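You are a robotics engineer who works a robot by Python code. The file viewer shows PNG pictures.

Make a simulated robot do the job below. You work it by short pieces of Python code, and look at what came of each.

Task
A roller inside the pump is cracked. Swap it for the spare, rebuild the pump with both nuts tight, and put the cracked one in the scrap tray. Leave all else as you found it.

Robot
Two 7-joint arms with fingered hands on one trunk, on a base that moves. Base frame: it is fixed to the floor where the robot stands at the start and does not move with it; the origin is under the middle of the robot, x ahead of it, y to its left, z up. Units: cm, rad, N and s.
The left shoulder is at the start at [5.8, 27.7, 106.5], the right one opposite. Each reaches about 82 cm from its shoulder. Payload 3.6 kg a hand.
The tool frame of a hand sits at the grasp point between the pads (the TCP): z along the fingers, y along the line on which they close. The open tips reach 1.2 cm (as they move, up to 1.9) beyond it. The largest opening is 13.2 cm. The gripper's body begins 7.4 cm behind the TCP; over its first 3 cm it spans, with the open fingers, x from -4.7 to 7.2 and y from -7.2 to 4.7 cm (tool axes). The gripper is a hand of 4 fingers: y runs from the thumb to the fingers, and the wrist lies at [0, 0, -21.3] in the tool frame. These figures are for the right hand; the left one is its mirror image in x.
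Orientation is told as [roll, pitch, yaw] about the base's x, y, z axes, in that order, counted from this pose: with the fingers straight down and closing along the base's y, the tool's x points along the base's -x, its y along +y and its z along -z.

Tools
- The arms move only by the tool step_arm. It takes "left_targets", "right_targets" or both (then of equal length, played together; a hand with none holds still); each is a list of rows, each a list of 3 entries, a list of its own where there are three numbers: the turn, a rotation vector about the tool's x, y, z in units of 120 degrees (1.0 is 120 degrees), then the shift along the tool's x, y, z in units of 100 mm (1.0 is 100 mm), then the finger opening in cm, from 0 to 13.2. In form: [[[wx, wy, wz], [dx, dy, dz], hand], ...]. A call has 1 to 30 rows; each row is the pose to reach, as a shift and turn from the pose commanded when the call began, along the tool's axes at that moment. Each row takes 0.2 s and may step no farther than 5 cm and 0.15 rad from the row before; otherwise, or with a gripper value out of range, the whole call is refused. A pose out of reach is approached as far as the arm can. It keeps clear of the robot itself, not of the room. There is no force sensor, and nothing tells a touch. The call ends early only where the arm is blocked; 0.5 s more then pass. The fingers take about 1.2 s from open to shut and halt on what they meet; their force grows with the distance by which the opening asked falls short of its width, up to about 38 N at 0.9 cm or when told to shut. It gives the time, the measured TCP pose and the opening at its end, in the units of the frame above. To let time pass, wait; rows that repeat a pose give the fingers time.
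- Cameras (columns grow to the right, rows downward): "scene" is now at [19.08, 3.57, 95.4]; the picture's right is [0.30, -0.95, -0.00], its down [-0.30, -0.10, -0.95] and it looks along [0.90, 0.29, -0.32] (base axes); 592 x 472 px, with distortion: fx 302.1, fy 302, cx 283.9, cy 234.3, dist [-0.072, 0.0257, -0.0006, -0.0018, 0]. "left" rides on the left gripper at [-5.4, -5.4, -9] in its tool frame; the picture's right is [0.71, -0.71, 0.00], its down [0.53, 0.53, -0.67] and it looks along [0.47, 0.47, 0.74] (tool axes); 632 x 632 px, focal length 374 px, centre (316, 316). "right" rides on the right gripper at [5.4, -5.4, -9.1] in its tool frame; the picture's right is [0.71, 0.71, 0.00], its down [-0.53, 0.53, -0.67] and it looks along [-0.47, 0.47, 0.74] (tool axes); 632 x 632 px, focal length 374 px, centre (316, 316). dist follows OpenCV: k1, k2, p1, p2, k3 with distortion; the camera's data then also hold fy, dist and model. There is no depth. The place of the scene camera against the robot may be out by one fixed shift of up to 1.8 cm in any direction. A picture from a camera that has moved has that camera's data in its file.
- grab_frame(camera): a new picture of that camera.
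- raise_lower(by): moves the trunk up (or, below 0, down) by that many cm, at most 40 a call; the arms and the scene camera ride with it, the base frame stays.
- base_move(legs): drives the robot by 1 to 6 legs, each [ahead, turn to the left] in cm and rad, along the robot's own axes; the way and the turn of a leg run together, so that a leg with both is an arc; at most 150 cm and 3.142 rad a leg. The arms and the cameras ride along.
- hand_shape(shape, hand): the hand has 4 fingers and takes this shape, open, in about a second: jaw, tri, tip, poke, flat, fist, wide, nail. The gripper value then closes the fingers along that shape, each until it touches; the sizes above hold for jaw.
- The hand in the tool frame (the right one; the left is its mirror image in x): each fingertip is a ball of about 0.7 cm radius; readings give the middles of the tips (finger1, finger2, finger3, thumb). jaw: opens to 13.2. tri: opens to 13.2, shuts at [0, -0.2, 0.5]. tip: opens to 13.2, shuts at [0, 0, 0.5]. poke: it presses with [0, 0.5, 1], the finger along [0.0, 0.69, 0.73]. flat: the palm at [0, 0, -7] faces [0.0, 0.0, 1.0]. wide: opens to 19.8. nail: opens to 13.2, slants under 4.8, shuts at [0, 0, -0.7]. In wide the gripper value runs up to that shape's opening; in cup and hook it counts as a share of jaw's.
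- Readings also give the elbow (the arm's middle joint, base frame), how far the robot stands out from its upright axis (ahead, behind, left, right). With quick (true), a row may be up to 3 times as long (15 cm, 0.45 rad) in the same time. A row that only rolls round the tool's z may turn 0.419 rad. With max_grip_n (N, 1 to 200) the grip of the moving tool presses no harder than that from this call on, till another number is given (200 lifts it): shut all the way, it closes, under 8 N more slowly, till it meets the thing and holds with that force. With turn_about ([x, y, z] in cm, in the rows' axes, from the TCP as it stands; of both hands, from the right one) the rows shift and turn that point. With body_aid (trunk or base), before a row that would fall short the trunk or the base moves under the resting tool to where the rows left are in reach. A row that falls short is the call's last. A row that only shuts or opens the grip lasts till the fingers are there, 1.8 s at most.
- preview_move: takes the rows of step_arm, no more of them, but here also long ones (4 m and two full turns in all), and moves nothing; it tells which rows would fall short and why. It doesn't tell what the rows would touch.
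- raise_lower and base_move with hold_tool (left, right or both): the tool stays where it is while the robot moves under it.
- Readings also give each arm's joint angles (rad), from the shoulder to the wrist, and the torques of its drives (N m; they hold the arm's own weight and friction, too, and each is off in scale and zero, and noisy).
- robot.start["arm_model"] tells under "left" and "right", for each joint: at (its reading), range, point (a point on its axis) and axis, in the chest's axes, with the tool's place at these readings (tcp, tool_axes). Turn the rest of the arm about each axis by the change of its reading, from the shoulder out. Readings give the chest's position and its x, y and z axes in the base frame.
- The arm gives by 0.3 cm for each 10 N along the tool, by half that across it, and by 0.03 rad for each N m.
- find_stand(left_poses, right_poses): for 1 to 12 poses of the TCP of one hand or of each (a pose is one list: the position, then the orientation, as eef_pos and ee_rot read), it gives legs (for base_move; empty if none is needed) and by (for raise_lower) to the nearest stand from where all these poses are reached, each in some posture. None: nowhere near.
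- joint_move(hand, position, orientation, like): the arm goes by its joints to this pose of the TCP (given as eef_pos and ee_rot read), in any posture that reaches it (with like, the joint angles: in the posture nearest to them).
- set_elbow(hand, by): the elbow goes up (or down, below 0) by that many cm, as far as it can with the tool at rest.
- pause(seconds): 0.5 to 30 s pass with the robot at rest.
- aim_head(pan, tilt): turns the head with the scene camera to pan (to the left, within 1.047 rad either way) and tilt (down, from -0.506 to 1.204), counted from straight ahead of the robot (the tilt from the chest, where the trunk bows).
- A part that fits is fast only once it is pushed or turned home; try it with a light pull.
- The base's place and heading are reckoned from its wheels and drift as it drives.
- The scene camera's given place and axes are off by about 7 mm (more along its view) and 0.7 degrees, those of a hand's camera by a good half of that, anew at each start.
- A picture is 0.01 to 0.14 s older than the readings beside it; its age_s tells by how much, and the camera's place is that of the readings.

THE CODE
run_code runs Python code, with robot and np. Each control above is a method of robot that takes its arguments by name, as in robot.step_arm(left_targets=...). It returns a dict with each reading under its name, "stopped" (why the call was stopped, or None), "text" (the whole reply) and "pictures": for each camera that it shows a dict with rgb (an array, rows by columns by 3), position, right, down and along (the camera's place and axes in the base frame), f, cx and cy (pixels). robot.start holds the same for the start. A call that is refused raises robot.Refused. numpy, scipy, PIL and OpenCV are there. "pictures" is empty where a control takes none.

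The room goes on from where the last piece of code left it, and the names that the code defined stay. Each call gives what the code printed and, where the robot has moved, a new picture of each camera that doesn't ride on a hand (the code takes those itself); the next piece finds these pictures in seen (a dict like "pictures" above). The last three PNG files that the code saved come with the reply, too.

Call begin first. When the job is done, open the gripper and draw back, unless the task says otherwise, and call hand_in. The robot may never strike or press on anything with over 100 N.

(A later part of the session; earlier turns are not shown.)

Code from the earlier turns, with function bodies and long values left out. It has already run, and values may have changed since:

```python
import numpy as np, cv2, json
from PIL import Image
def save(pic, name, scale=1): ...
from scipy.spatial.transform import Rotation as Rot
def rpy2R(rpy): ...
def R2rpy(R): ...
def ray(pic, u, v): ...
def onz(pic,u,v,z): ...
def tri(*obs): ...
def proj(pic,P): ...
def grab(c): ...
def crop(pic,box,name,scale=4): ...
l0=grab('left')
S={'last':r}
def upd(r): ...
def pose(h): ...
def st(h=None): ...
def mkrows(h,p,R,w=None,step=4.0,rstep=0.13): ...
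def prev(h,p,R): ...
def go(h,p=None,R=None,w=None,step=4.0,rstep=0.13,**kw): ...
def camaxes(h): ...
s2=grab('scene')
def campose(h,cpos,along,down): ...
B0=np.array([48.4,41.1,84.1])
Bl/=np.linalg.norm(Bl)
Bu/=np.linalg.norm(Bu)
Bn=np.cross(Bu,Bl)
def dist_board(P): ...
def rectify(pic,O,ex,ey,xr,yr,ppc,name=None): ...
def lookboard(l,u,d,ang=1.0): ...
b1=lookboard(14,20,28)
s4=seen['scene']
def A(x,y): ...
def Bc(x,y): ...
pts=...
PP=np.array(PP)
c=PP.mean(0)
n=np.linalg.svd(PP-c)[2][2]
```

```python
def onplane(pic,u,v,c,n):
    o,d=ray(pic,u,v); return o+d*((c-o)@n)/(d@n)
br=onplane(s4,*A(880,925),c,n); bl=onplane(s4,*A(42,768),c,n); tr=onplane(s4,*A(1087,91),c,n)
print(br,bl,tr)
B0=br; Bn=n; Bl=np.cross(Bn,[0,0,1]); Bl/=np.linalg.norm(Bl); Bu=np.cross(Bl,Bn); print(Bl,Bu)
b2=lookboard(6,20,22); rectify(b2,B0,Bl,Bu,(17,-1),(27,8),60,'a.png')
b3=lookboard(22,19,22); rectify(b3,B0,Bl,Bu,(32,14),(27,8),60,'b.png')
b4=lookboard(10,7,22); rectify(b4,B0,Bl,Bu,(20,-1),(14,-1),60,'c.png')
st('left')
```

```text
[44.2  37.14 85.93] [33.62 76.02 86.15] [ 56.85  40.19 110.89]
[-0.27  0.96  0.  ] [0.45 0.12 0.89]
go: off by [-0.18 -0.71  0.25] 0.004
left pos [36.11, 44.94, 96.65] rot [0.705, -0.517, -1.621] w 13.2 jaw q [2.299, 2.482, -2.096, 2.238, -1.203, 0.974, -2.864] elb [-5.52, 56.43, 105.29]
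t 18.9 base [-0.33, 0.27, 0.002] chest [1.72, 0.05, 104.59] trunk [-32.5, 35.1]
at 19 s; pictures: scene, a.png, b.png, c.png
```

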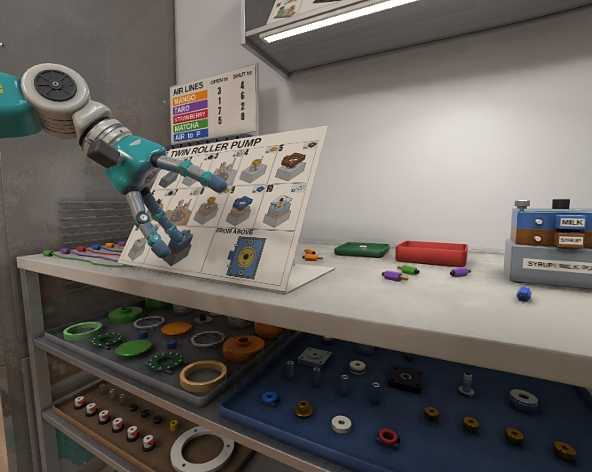

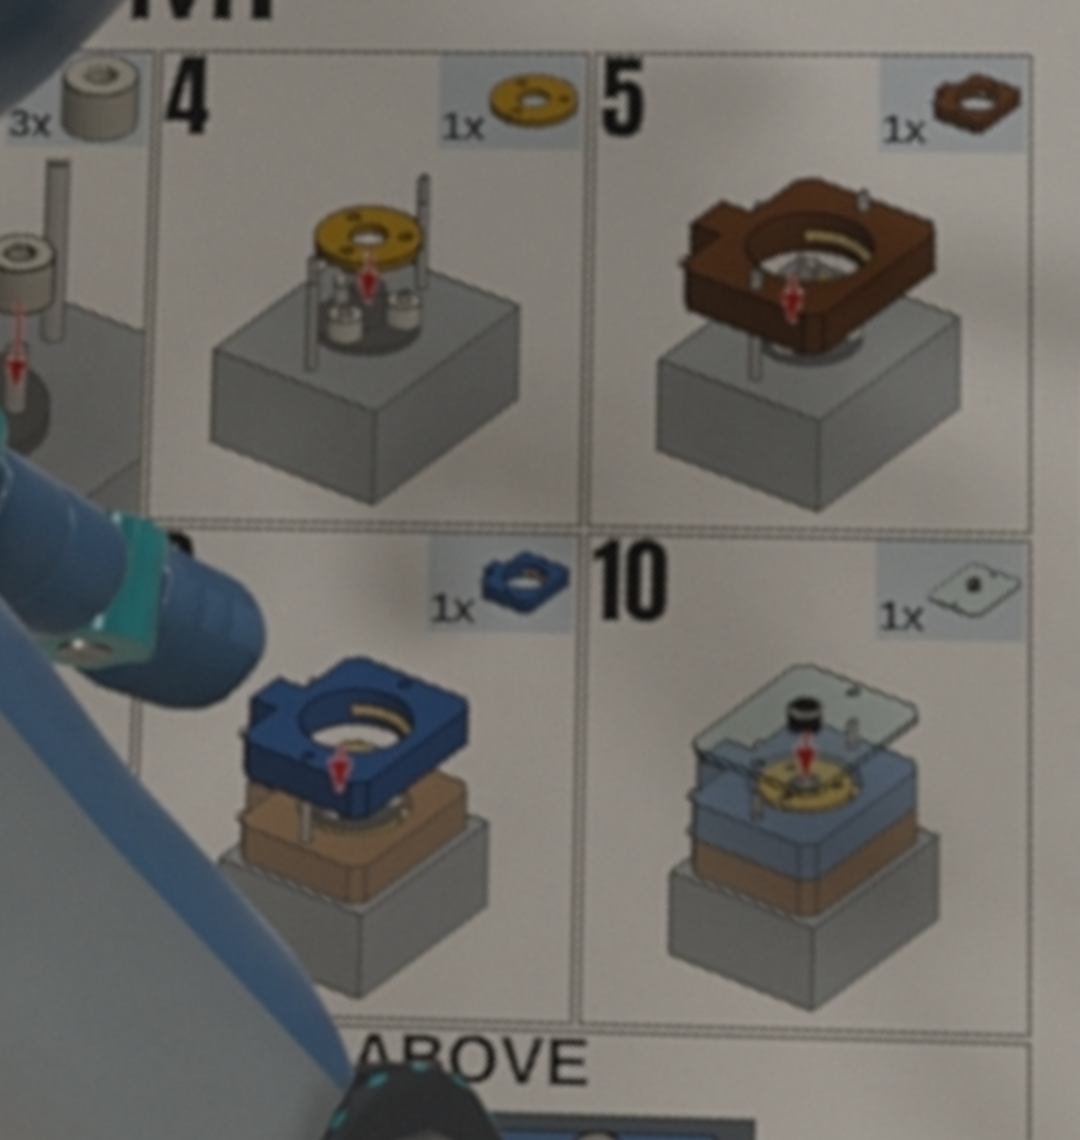

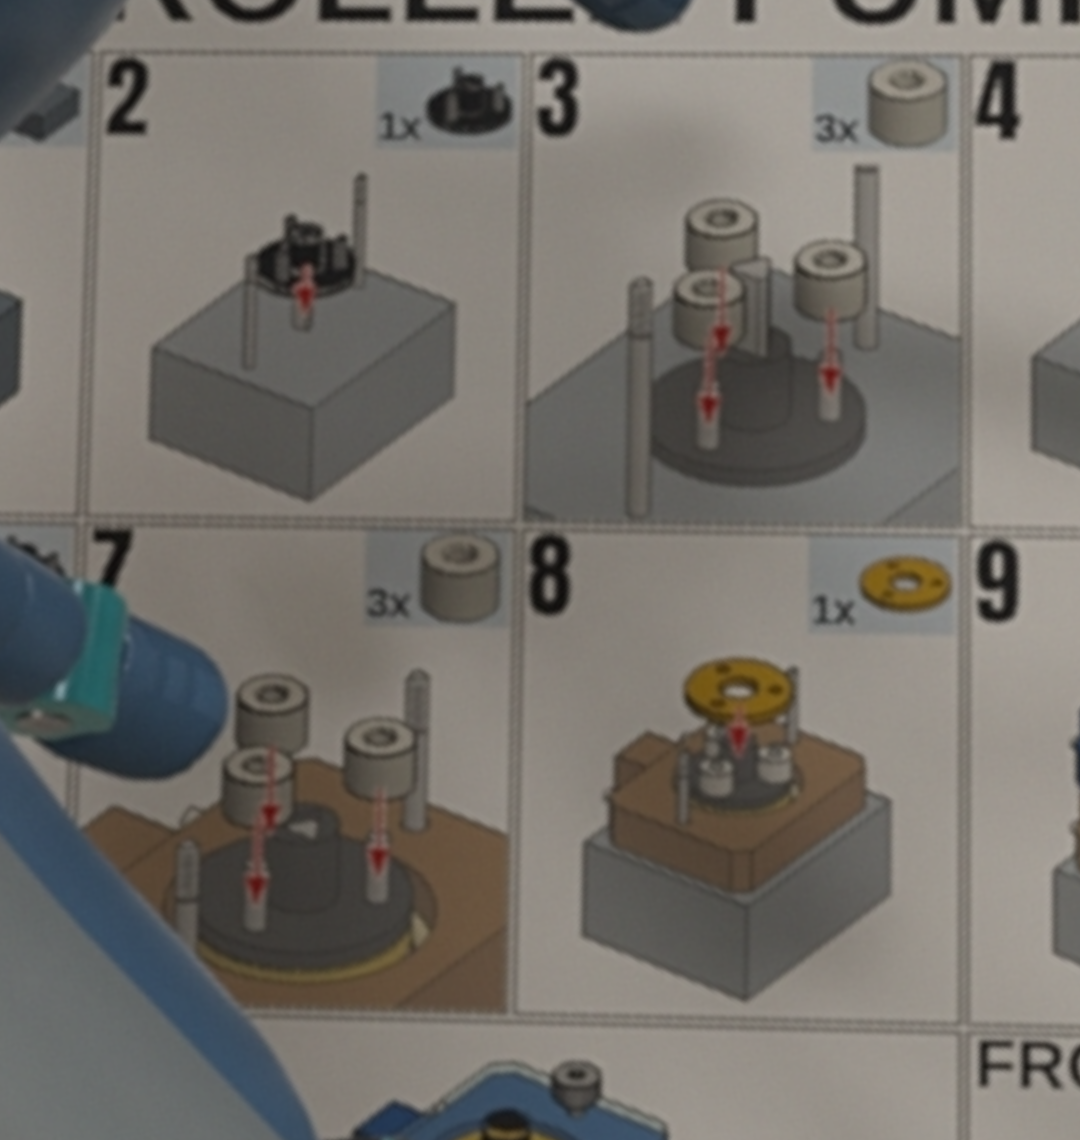

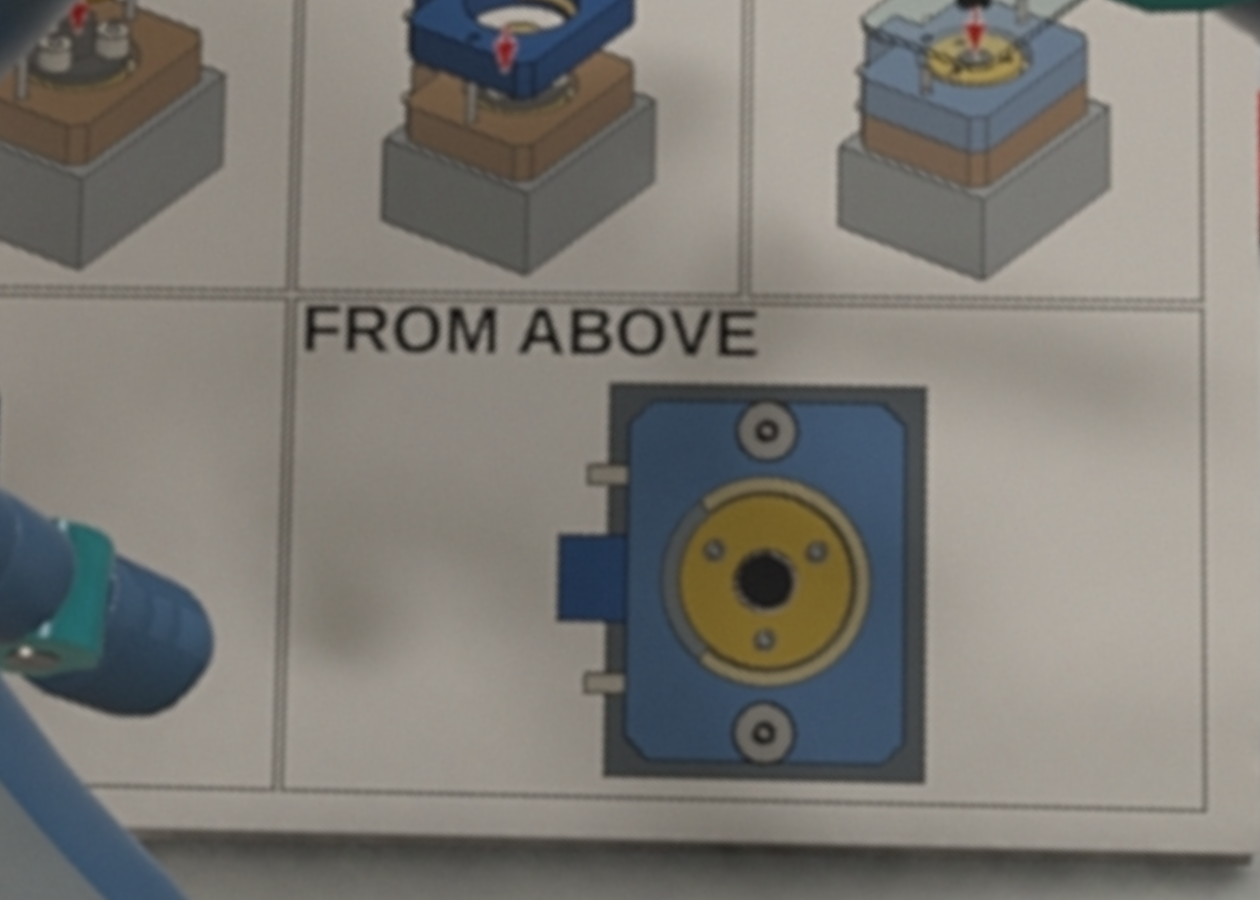

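```python
b5=lookboard(31,12,24); rectify(b5,B0,Bl,Bu,(41,19),(20,0),55,'a.png')
b6=lookboard(32,21,24); rectify(b6,B0,Bl,Bu,(41,22),(28,9),55,'b.png')
lookboard(14,22,30)
go('left',[28,38,112],rpy2R([0,0,-0.6])); st()
```

```text
go: off by [  3.69 -14.45  -3.63] 0.013
go: off by [  0.04 -13.86  -9.63] 0.018
left pos [28.06, 38.26, 112.21] rot [0.003, 0.005, -0.596] w 13.2 jaw q [2.419, 1.81, -1.585, 2.058, -0.869, 1.991, -1.323] elb [9.56, 55.55, 120.13]
right pos [35.06, -4.8, 104.49] rot [0.0, 0.003, -0.001] w 13.18 jaw q [1.775, 0.574, -0.845, 1.81, 1.892, -1.965, 0.143] elb [35.95, -31.09, 114.05]
t 24.3 base [-0.33, 0.27, 0.002] chest [1.63, 0.06, 104.57] trunk [-32.5, 35.1]
at 24 s; pictures: scene, a.png, b.png
```

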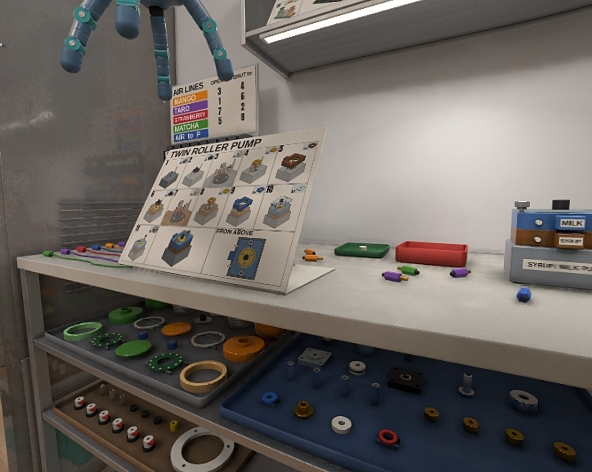

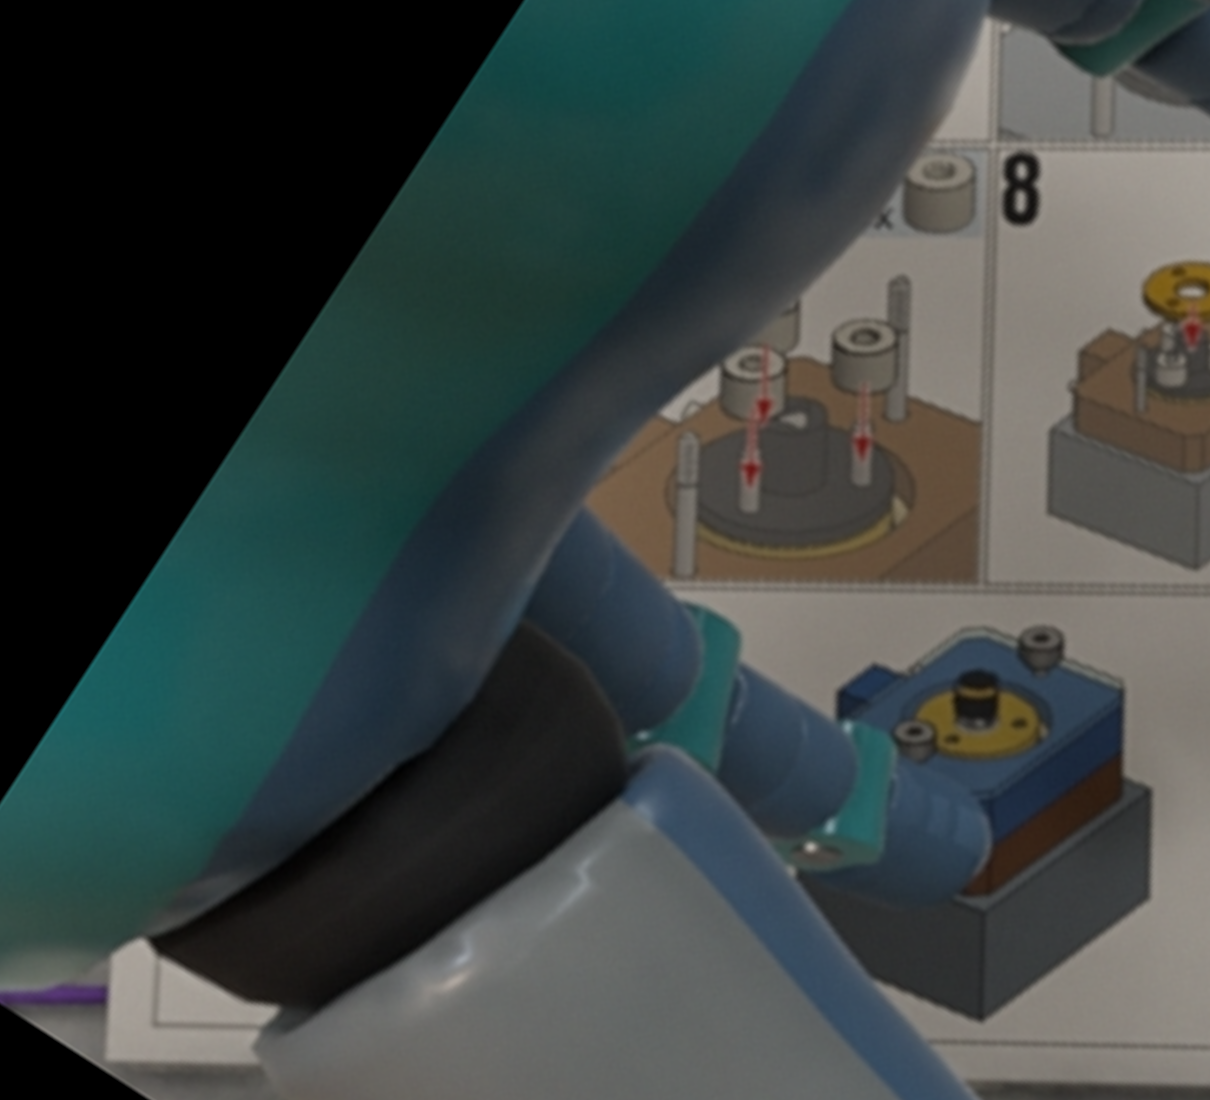

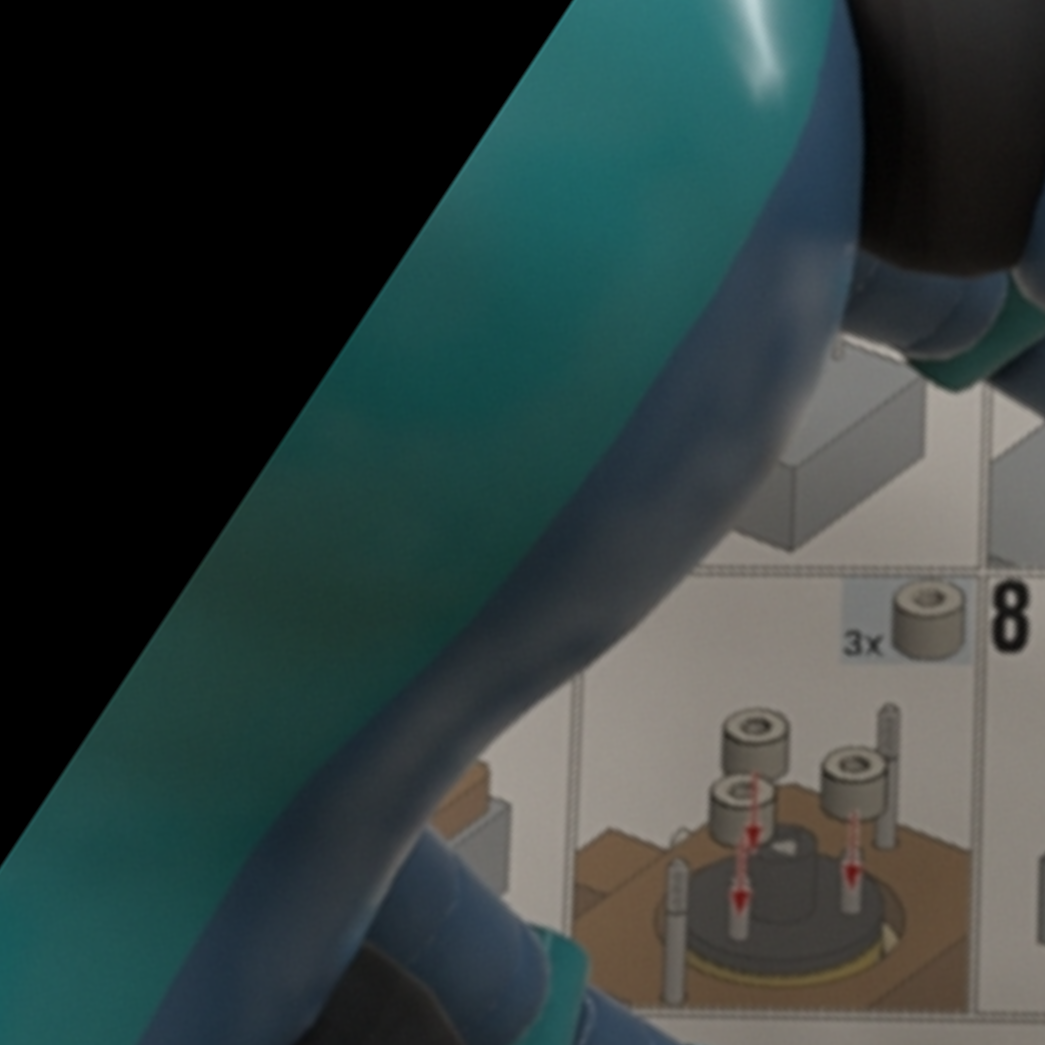

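```python
robot.aim_head(pan=-0.3,tilt=0.0); sA=grab('scene')
upd(robot.raise_lower(by=18)); st()
sB=grab('scene')
save(sA,'a.png',2); save(sB,'b.png',2)
robot.aim_head(pan=0.3,tilt=0.5); sC=grab('scene'); save(sC,'c.png',2)
print(sA['position'],sB['position'],sC['position'])
```

```text
left pos [28.18, 38.16, 130.06] rot [0.002, 0.003, -0.596] w 13.2 jaw q [1.93, 1.752, -1.152, 2.018, -0.89, 2.011, -1.312] elb [9.81, 55.81, 137.61]
right pos [35.19, -4.78, 122.38] rot [0.0, 0.003, -0.001] w 13.18 jaw q [1.679, 0.529, -0.82, 1.758, 1.84, -2.0, 0.096] elb [34.77, -31.04, 131.29]
t 28.8 base [-0.33, 0.27, 0.002] chest [0.34, 0.01, 122.75] trunk [-50.5, 17.1]
[18.92 -3.45 99.13] [ 18.73  -3.44 117.58] [ 18.5    3.36 111.71]
at 30 s; pictures: scene, a.png, b.png, c.png
```

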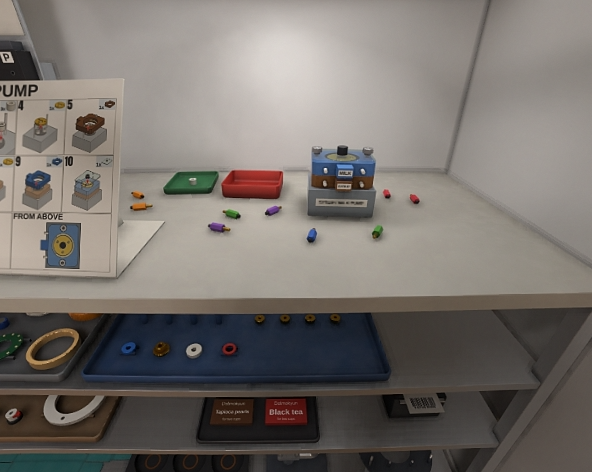

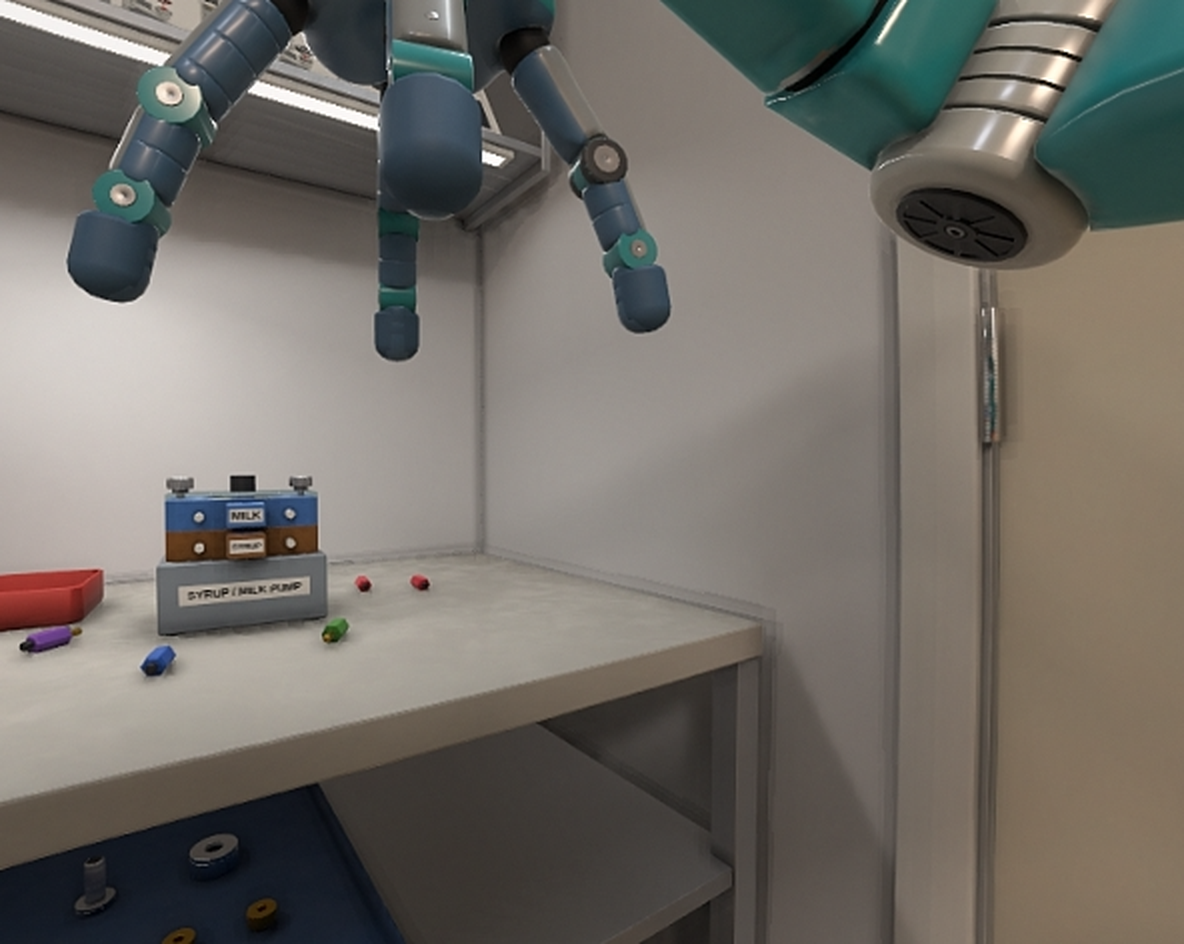

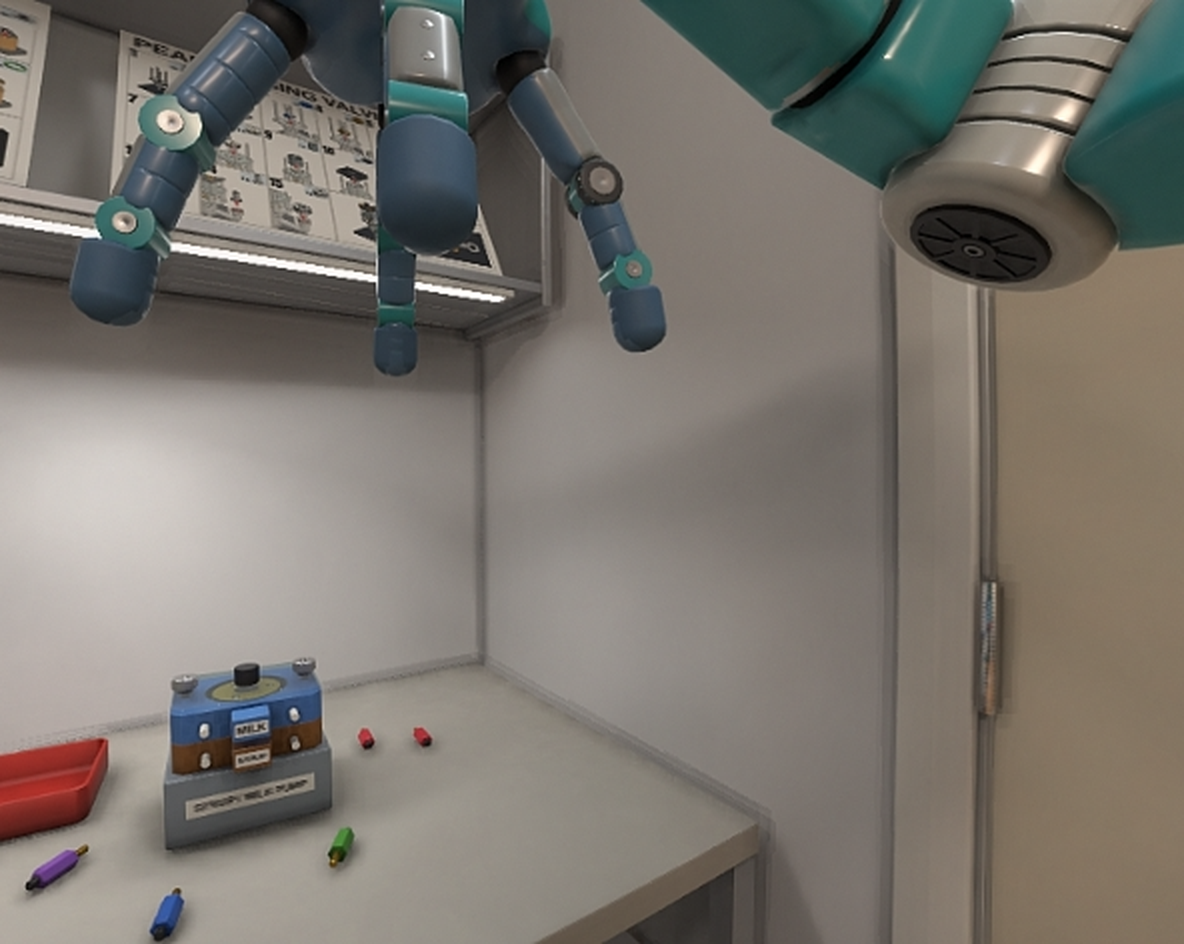

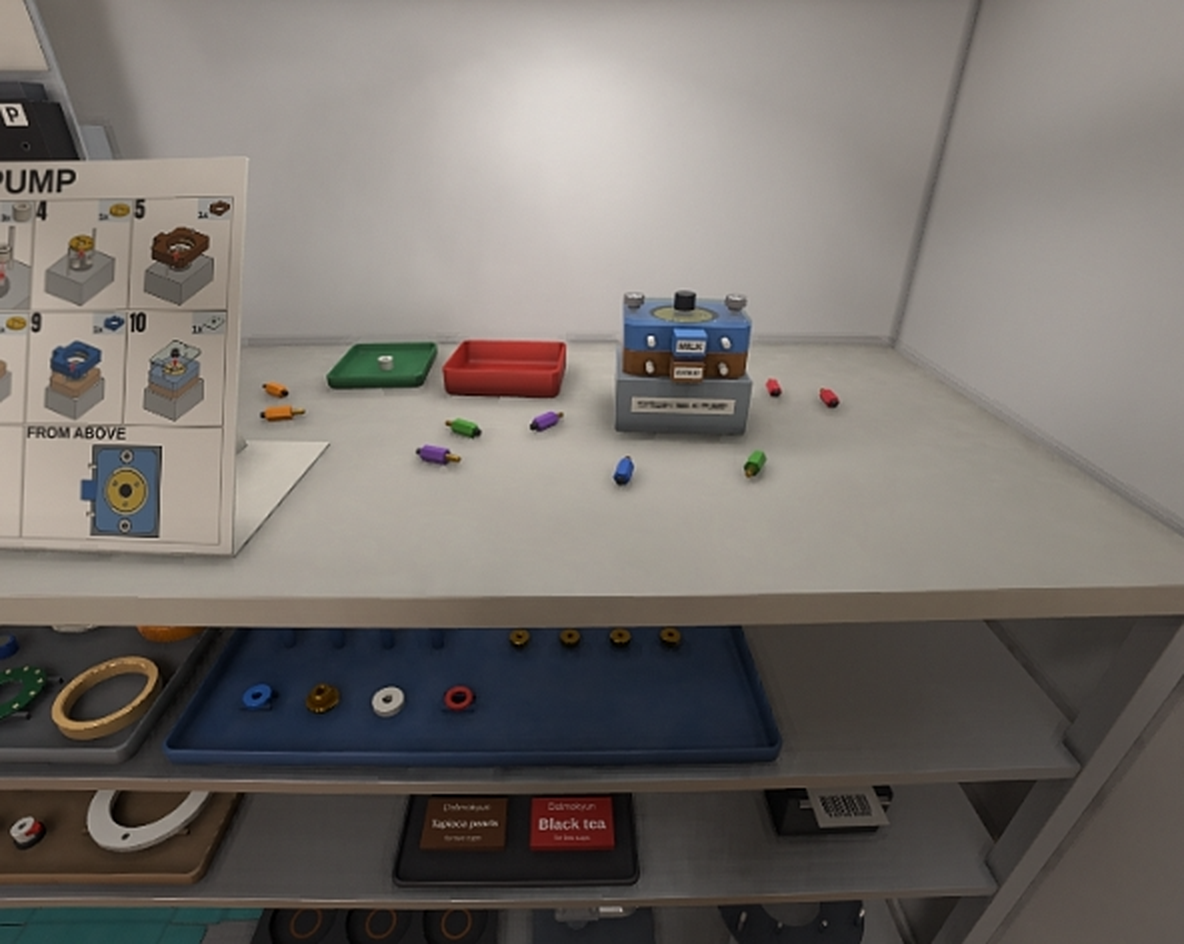

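```python
H=0.31
def uv(p): return np.array([np.cos(H)*p[0]+np.sin(H)*p[1], -np.sin(H)*p[0]+np.cos(H)*p[1], p[2]])
def h2(x,y): return (x/2-0.5,y/2-0.5)
for n,a,b in [('corner front',(762,622),(757,822)),('corner back',(482,552),(482,660)),('shelf front',(548,170),(547,303)),('shelf back',(470,230),(470,338)),('knob',(243,477),(246,667)),('nutL',(180,480),(184,680)),('nutR',(301,478),(304,662)),('pumpL',(160,634),(167,848)),('pumpR',(327,616),(331,808)),('hinge',(990,441),(990,713))]:
    p,e=tri((sA,*h2(*a)),(sB,*h2(*b))); print(n,p,uv(p),e)
for n,a in [('e1',(0,597)),('e2',(1180,586)),('spare',(386,368)),('red',(503,395)),('board',(234,554)),('boardfoot',(330,442))]:
    p=onz(sC,*h2(*a),85.7); print(n,p,uv(p))
for n,(u,v) in [('basecorner',(210,399)),('basecorner2',(393,458)),('floor',(300,318))]:
    for z in (0,15,25): print(n,z,onz(s2,u,v,z))
```

```text
corner front [ 64.39 -35.58  85.57] [ 50.47 -53.52  85.57] [0.0, 0.0]
corner back [120.07 -19.6   85.22] [108.37 -55.3   85.22] [0.02, 0.02]
shelf front [ 97.62 -24.92 140.17] [ 85.37 -53.51 140.17] [0.04, 0.04]
shelf back [120.59 -17.61 139.71] [109.47 -53.56 139.71] [0.06, 0.06]
knob [82.6   9.43 98.38] [ 81.54 -16.21  98.38] [0.02, 0.02]
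nutL [80.72 14.35 98.14] [ 81.25 -10.96  98.14] [0.04, 0.04]
nutR [83.26  4.25 98.26] [ 80.59 -21.35  98.26] [0.05, 0.05]
pumpL [75.72 14.51 85.36] [76.53 -9.28 85.36] [0.05, 0.05]
pumpR [78.38  1.52 85.5 ] [ 75.1  -22.47  85.5 ] [0.02, 0.02]
hinge [ 47.88 -42.33 101.04] [ 32.68 -54.91 101.04] [0.18, 0.18]
e1 [35.74 48.32 85.7 ] [48.78 35.12 85.7 ]
e2 [ 60.26 -27.92  85.7 ] [ 48.87 -44.97  85.7 ]
spare [83.21 48.28 85.7 ] [93.97 20.59 85.7 ]
red [78.8  29.93 85.7 ] [84.17  4.47 85.7 ]
board [44.53 36.76 85.7 ] [53.62 21.43 85.7 ]
boardfoot [62.33 41.54 85.7 ] [72.03 20.54 85.7 ]
basecorner 0 [24.72 25.88  0.  ]
basecorner 15 [23.36 21.99 15.  ]
basecorner 25 [22.45 19.39 25.  ]
basecorner2 0 [ 25.63 -22.4    0.  ]
basecorner2 15 [ 24.11 -18.18  15.  ]
basecorner2 25 [ 23.1  -15.36  25.  ]
floor 0 [54.07  9.09  0.  ]
floor 15 [47.77  8.02 15.  ]
floor 25 [43.57  7.3  25.  ]
at 30 s; pictures: none, as the robot has not moved
```

```python
for n,(u,v) in dict(leg=(363,385),back1=(218,420),back2=(420,470),cleg=(195,245),bc=(483,155),bc2=(385,10)).items():
    p=onz(l0,u,v,0); print(n,p,uv(p))
go('right',[38,-14,122],rpy2R([0,0,1.2]))
pr=grab('right'); save(pr,'a.png')
go('right',[36,-22,122],rpy2R([0,0,2.2]))
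pr2=grab('right'); save(pr2,'b.png')
robot.aim_head(pan=0,tilt=1.2); sd=grab('scene'); save(sd,'c.png',2); st()
```

```text
leg [-88.78 119.11  -0.  ] [-48.21 140.51  -0.  ]
back1 [-55.35 197.14   0.  ] [  7.42 204.63   0.  ]
back2 [-186.43  151.54    0.  ] [-131.31  201.19    0.  ]
cleg [ 16.53 109.27   0.  ] [49.08 99.02  0.  ]
bc [-27.98  20.21  -0.  ] [-20.48  27.78  -0.  ]
bc2 [20.36 20.17  0.  ] [25.55 13.    0.  ]
STOPPED: stopped in row 7 (right hand): the arm was blocked; the commanded pose is now the measured one
go: off by [-0.07  4.39  0.24] 0.358
left pos [27.6, 38.33, 130.09] rot [0.004, -0.005, -0.598] w 13.2 jaw q [1.927, 1.756, -1.154, 2.025, -0.892, 2.005, -1.312] elb [9.55, 55.65, 137.64]
right pos [35.93, -17.61, 122.24] rot [-0.005, 0.0, 1.842] w 13.18 jaw q [1.726, 1.045, -1.037, 1.962, 2.019, -1.801, -2.035] elb [28.69, -44.63, 135.94]
t 35.0 base [-0.34, 0.27, 0.002] chest [-0.18, 0.33, 122.91] trunk [-50.6, 17.0]
at 36 s; pictures: scene, a.png, b.png, c.png
```

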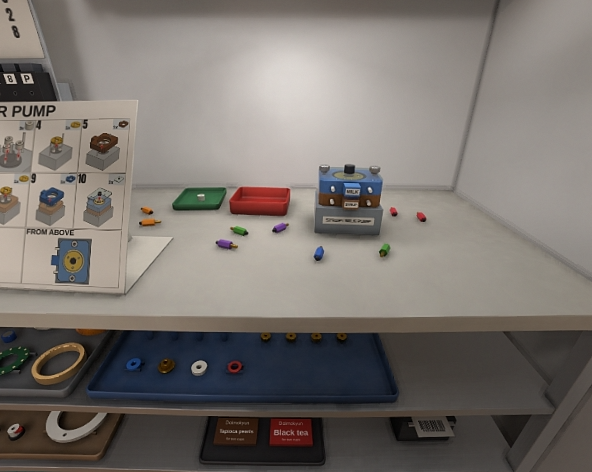

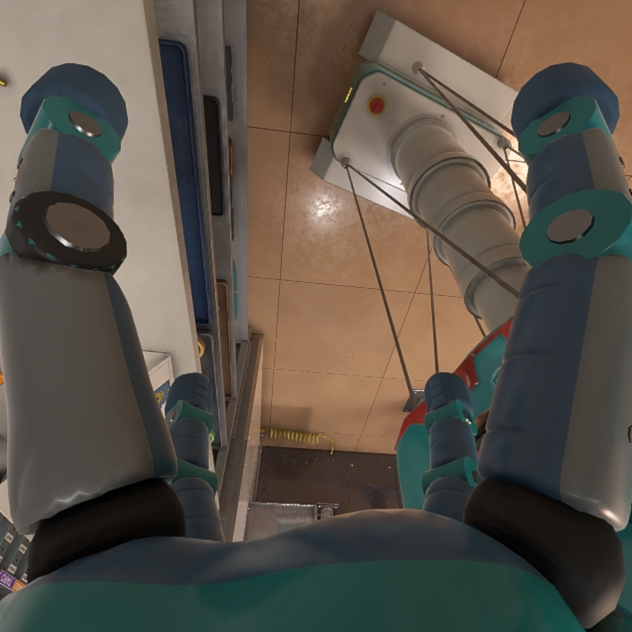

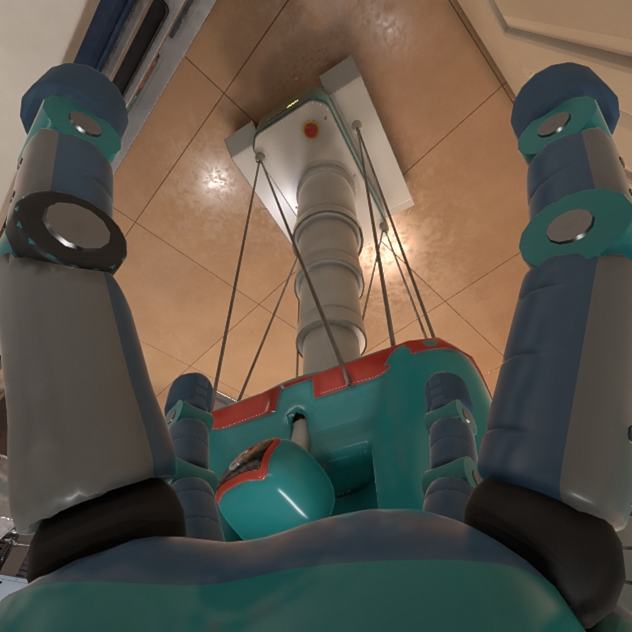

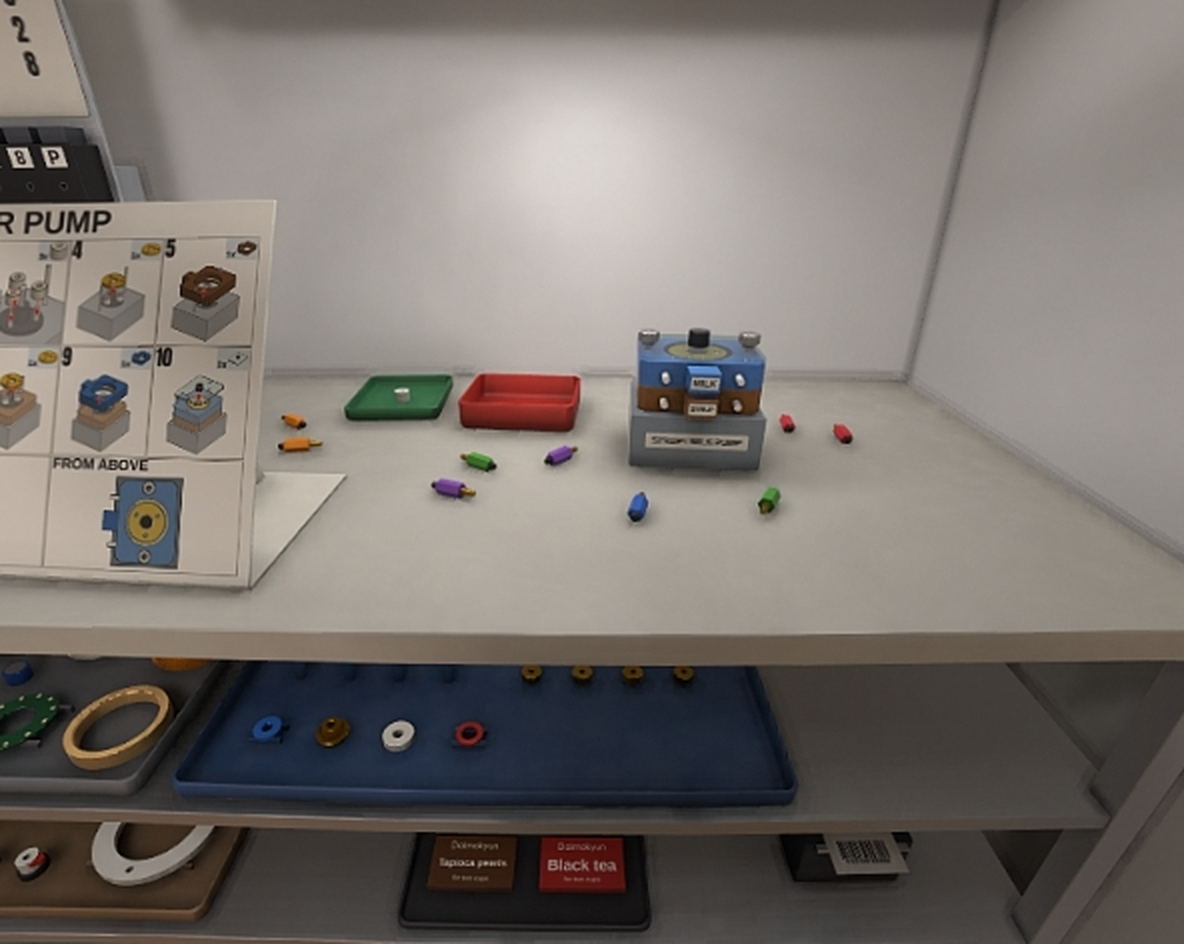

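```python
print(S['last']['text'])
go('right',[38,-8,122],rpy2R([0,0,1.3]))
go('right',[38,-2,122],rpy2R([0,0,0.3]))
st(); print(uv(S['last']['right_elbow']))
r=upd(robot.aim_head(pan=-0.8,tilt=0.1)); print(r['text'][:200], r['head pan, tilt'])
for n,(u,v) in dict(fr=(350,56),fr2=(320,77),fl=(226,140),fl2=(253,120),rr=(414,204)).items():
    for z in (0,10,20):
        print(n,z,onz(pr2,u,v,z))
for n,a,b in [('fr top',(377,11),(352,56)),('fl top',(323,137),(226,140)),('estop',(377,105),(311,130))]:
    print(n,tri((pr,*a),(pr2,*b)))
```

```text
time: 35.0
left_eef_pos: [27.6, 38.33, 130.09]
left_ee_rot: [0.004, -0.005, -0.598]
left_width: 13.2
left_shape: jaw
left_fingertips: [[-7.26, 0.13, 0.5], [-0.02, 7.32, 0.52], [7.24, -0.03, 0.55], [0.06, -7.33, 0.48]]
left_joint angles: [1.927, 1.756, -1.154, 2.025, -0.892, 2.005, -1.312]
left_joint torques: [5.52, -1.57, 4.08, -2.41, 0.03, 0.06, -0.02]
left_elbow: [9.55, 55.65, 137.64]
right_eef_pos: [35.93, -17.61, 122.24]
right_ee_rot: [-0.005, 0.0, 1.842]
right_width: 13.18
right_shape: jaw
right_fingertips: [[7.16, -0.03, 0.54], [-0.02, 7.15, 0.5], [-7.22, 0.03, 0.55], [-0.01, -7.33, 0.48]]
right_joint angles: [1.726, 1.045, -1.037, 1.962, 2.019, -1.801, -2.035]
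right_joint torques: [9.44, 3.38, 4.86, -2.09, -0.09, 0.12, 0.01]
right_elbow: [28.69, -44.63, 135.94]
right joints allow a turn about the tool's z of: [5.76, -1.047]
trunk travel left (down, up): [-50.6, 17.0]
robot x, y, heading: [-0.34, 0.27, 0.002]
stands out: [45.2, 25.0, 63.2, 50.7]
chest position: [-0.18, 0.33, 122.91]
chest axes: [[1.0, 0.0, -0.0056], [0.0, 1.0, -0.0017], [0.0056, 0.0017, 1.0]]
head pan, tilt: [0.3, 0.501]
stopped in row 7 (right hand): the arm was blocked; the commanded pose is now the measured one
go: off by [ 0.49  0.09 -0.12] 0.006
left pos [28.02, 38.16, 130.04] rot [0.004, 0.003, -0.6] w 13.2 jaw q [1.927, 1.756, -1.154, 2.026, -0.892, 2.005, -1.312] elb [9.64, 55.92, 137.84]
right pos [37.8, -1.93, 122.19] rot [0.001, 0.002, 0.299] w 13.18 jaw q [2.012, 0.616, -1.309, 1.606, 2.066, -1.627, -0.433] elb [31.58, -30.13, 140.67]
t 40.0 base [-0.33, 0.27, 0.002] chest [0.28, -0.01, 122.84] trunk [-50.6, 17.0]
[ 20.88 -38.33 140.67]
time: 41.8
left_eef_pos: [28.02, 38.14, 130.04]
left_ee_rot: [0.004, 0.003, -0.6]
left_width: 13.2
left_shape: jaw
left_fingertips: [[-7.26, 0.13, 0.5], [-0.02, 7.32, 0.52], [7.24, -0.03, 0.55], [0.06 [-0.799, 0.099]
fr 0 [ 23.77 -21.55   0.  ]
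fr 10 [ 25.2  -21.52  10.  ]
fr 20 [ 26.63 -21.49  20.  ]
fr2 0 [ 23.51 -11.44   0.  ]
fr2 10 [ 24.95 -12.18  10.  ]
fr2 20 [ 26.4  -12.92  20.  ]
fl 0 [23.25 24.35  0.  ]
fl 10 [24.72 20.89 10.  ]
fl 20 [26.19 17.42 20.  ]
fl2 0 [23.79 12.98  0.  ]
fl2 10 [25.21 10.38 10.  ]
fl2 20 [26.64  7.78 20.  ]
rr 0 [-28.8  -22.23   0.  ]
rr 10 [-23.37 -22.15  10.  ]
rr 20 [-17.94 -22.07  20.  ]
fr top (array([ 25.09, -22.06,  11.15]), [0.08, 0.08])
fl top (array([ 41.27, -20.22, 128.22]), [0.8, 0.8])
estop (array([17.59, -5.59, 24.31]), [0.29, 0.29])
at 42 s; pictures: scene
```

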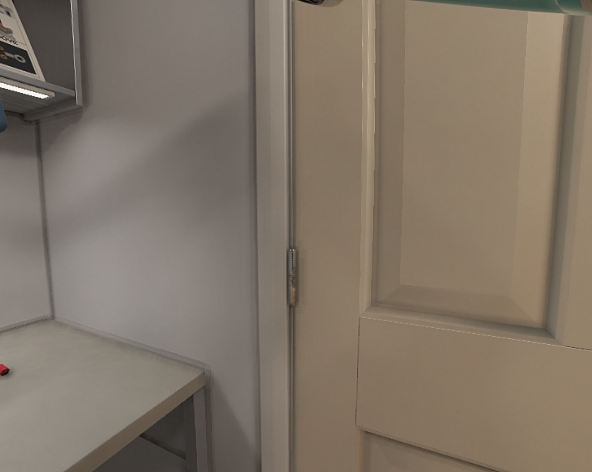

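```python
AM=robot.start['arm_model']
def fk(h,q):
    m=AM[h]; P=np.array(m['point'],float); Ax=np.array(m['axis'],float); Ax/=np.linalg.norm(Ax,axis=1)[:,None]
    Rr=np.eye(3); t=np.zeros(3); pts=[]; axs=[]
    for i in range(7):
        pts.append(Rr@P[i]+t); axs.append(Rr@Ax[i])
        Ri=Rot.from_rotvec(Ax[i]*(q[i]-m['at'][i])).as_matrix(); ti=P[i]-Ri@P[i]
        t=Rr@ti+t; Rr=Rr@Ri
    return Rr@np.array(m['tcp'])+t, Rr@np.array(m['tool_axes']).T, np.array(pts), np.array(axs)
q=np.array(S['last']['right_joint angles'])
for e in (0.035,0.3,0.5,0.7,0.9,1.2,1.6):
    q[3]=e; p,R,pts,ax=fk('right',q); print(e,np.linalg.norm(pts[5]-pts[1]),np.linalg.norm(p-pts[5]))
def xy(u,v,z): return np.array([np.cos(H)*u-np.sin(H)*v, np.sin(H)*u+np.cos(H)*v, z])
for P in ([81,-16,98],[93,20.5,87]):
    r=robot.find_stand(right_poses=[list(xy(*P))+[0,0,H]]); print(r['text'])
```

```text
0.035 60.08885353181161 21.285612384659306
0.3 60.19491286873018 21.285612384659313
0.5 59.5767239916954 21.285612384659313
0.7 58.3642403867702 21.285612384659306
0.9 56.56963935068038 21.28561238465931
1.2 52.82727818556189 21.285612384659306
1.6 46.01548517436807 21.285612384659306
legs: [[15.0, 0.0], [0.0, 1.047]]
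by: 0.0
legs: [[0.0, 0.785], [21.21, 0.0], [0.0, 0.785]]
by: -20.0
at 42 s; pictures: scene
```

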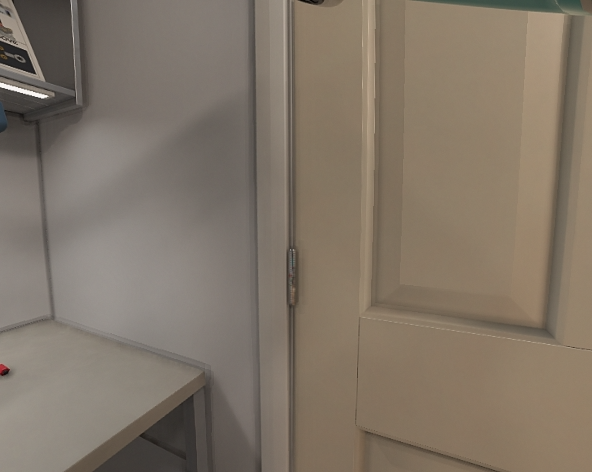

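```python
r=upd(robot.base_move(legs=[[0,1.29]])); st()
robot.aim_head(pan=-0.8,tilt=0.45)
print(uv(list(r['robot x, y, heading'][:2])+[0]))
```

```text
left pos [-25.26, 35.63, 130.03] rot [0.005, 0.001, 0.725] w 13.2 jaw q [1.923, 1.758, -1.152, 2.021, -0.894, 2.007, -1.319] elb [-46.87, 22.02, 137.79]
right pos [15.94, 35.03, 122.17] rot [0.001, 0.001, 1.622] w 13.18 jaw q [2.012, 0.613, -1.307, 1.602, 2.066, -1.628, -0.431] elb [41.45, 21.92, 140.78]
t 46.0 base [5.06, -1.65, 1.321] chest [4.86, -0.82, 122.72] trunk [-50.6, 17.0]
[ 4.32 -3.11  0.  ]
at 47 s; pictures: scene
```

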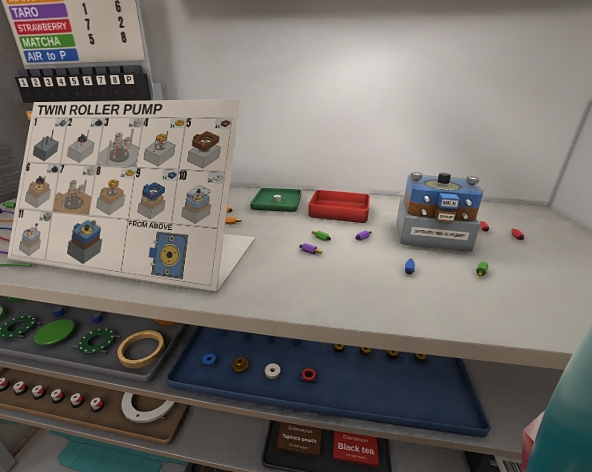

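```python
s=seen['scene']
print(proj(s,[[82.6,9.43,98.38],[83.21,48.28,85.7],[44.53,36.76,85.7]]))
for n,a in [('e1',(0,279)),('e2',(560,366)),('board',(218,291))]:
    p=onz(s,*a,85.7); print(n,p,uv(p))
```

```text
[[466.13 173.73]
 [290.28 200.68]
 [232.12 289.71]]
e1 [27.52 70.73 85.7 ] [47.79 58.96 85.7 ]
e2 [51.02 -3.47 85.7 ] [ 47.53 -18.87  85.7 ]
board [43.23 38.36 85.7 ] [52.87 23.34 85.7 ]
at 47 s; pictures: none, as the robot has not moved
```

```python
r=upd(robot.base_move(legs=[[16,0.22]])); st()
upd(robot.aim_head(pan=-1.04,tilt=0.5))
s=grab('scene'); save(s,'a.png',2)
print(uv(list(r['robot x, y, heading'][:2])+[0]))
print(proj(s,[[82.6,9.43,98.38],[83.21,48.28,85.7],[44.53,36.76,85.7]]))
```

```text
left pos [-30.07, 43.86, 130.03] rot [0.005, 0.003, 0.945] w 13.2 jaw q [1.922, 1.758, -1.15, 2.023, -0.894, 2.005, -1.318] elb [-48.23, 25.78, 137.74]
right pos [10.44, 52.21, 122.31] rot [0.001, 0.0, 1.839] w 13.18 jaw q [2.012, 0.613, -1.307, 1.604, 2.066, -1.627, -0.429] elb [38.43, 45.28, 140.63]
t 49.3 base [7.54, 14.56, 1.545] chest [7.39, 14.78, 122.9] trunk [-50.6, 17.0]
[11.62 11.57  0.  ]
[[562.45 168.71]
 [340.83 195.73]
 [324.51 312.7 ]]
at 50 s; pictures: scene, a.png
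```

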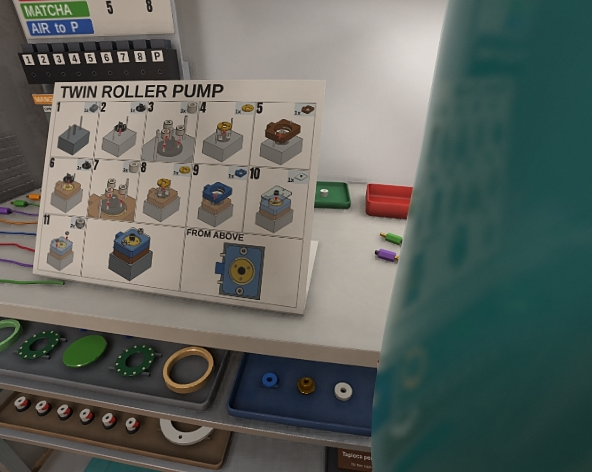

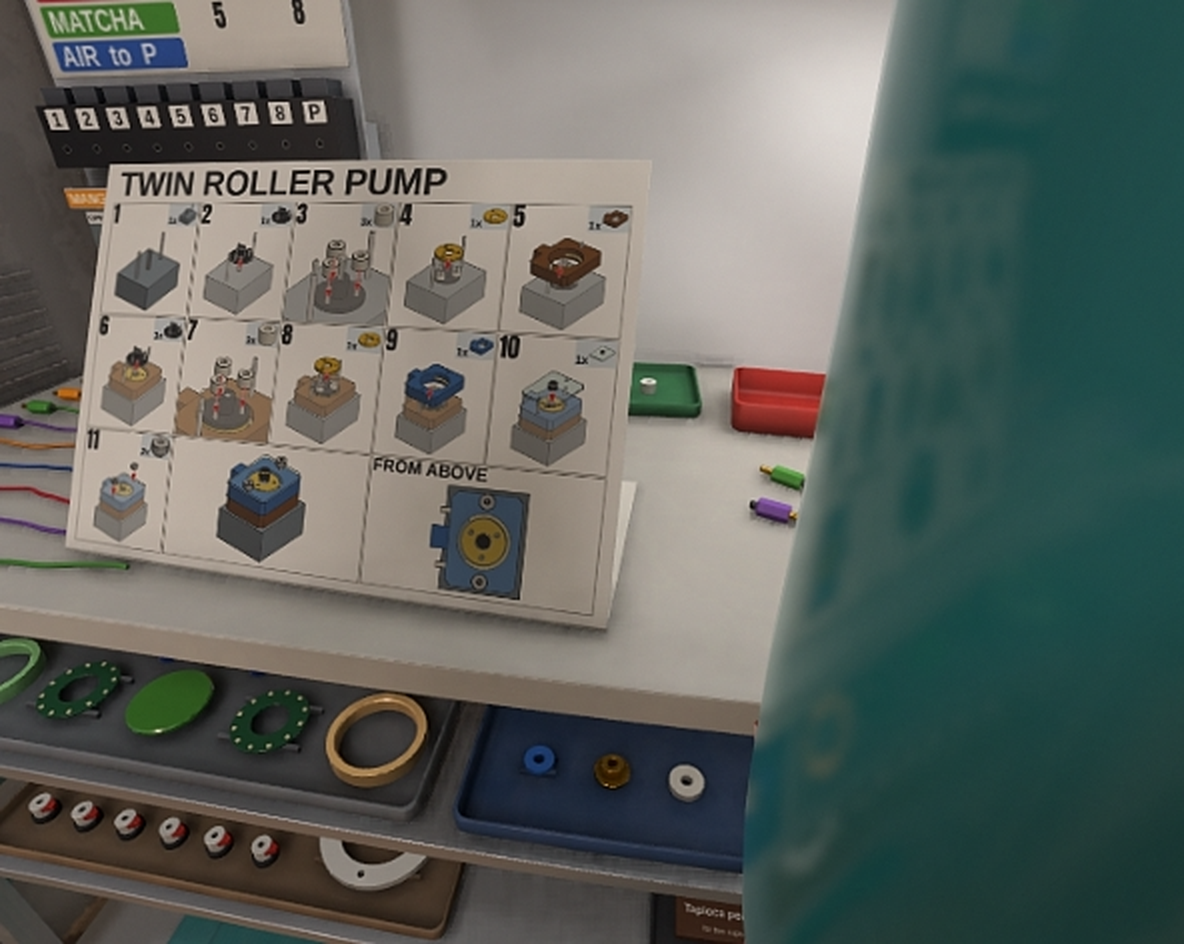

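```python
def Ry(yaw): return rpy2R([0,0,yaw])
def stu(h):
    r=S['last']; print(h,'uv',uv(r[h+'_eef_pos']),'rot',r[h+'_ee_rot'],'w',r[h+'_width'],'elb',uv(r[h+'_elbow']),'q',r[h+'_joint angles'],'t',r['time'])
go('right',xy(50,38,122),Ry(1.1)); stu('right')
go('right',xy(66,20,122),Ry(0.3)); stu('right')
go('right',xy(74,2,116),Ry(-0.2)); stu('right')
c1=grab('right'); save(c1,'a.png',2)
```

```text
right uv [ 50.06  38.11 122.32] rot [0.005, 0.001, 1.103] w 13.18 elb [ 65.9   14.03 138.87] q [1.89, 1.374, -1.365, 1.974, 2.082, -1.684, -0.106] t 52.4
right uv [ 66.1   19.92 121.58] rot [-0.002, -0.006, 0.299] w 13.18 elb [ 65.54  -7.64 133.76] q [1.89, 2.103, -1.45, 2.101, 2.019, -1.861, 0.099] t 54.4
go: off by [-2.17  2.28  0.87] 0.079
right uv [ 72.63   4.84 116.87] rot [-0.003, -0.001, -0.121] w 13.18 elb [ 58.1  -18.45 129.02] q [1.838, 2.562, -1.574, 2.058, 1.824, -1.874, -0.031] t 56.1
at 56 s; pictures: scene, a.png
```

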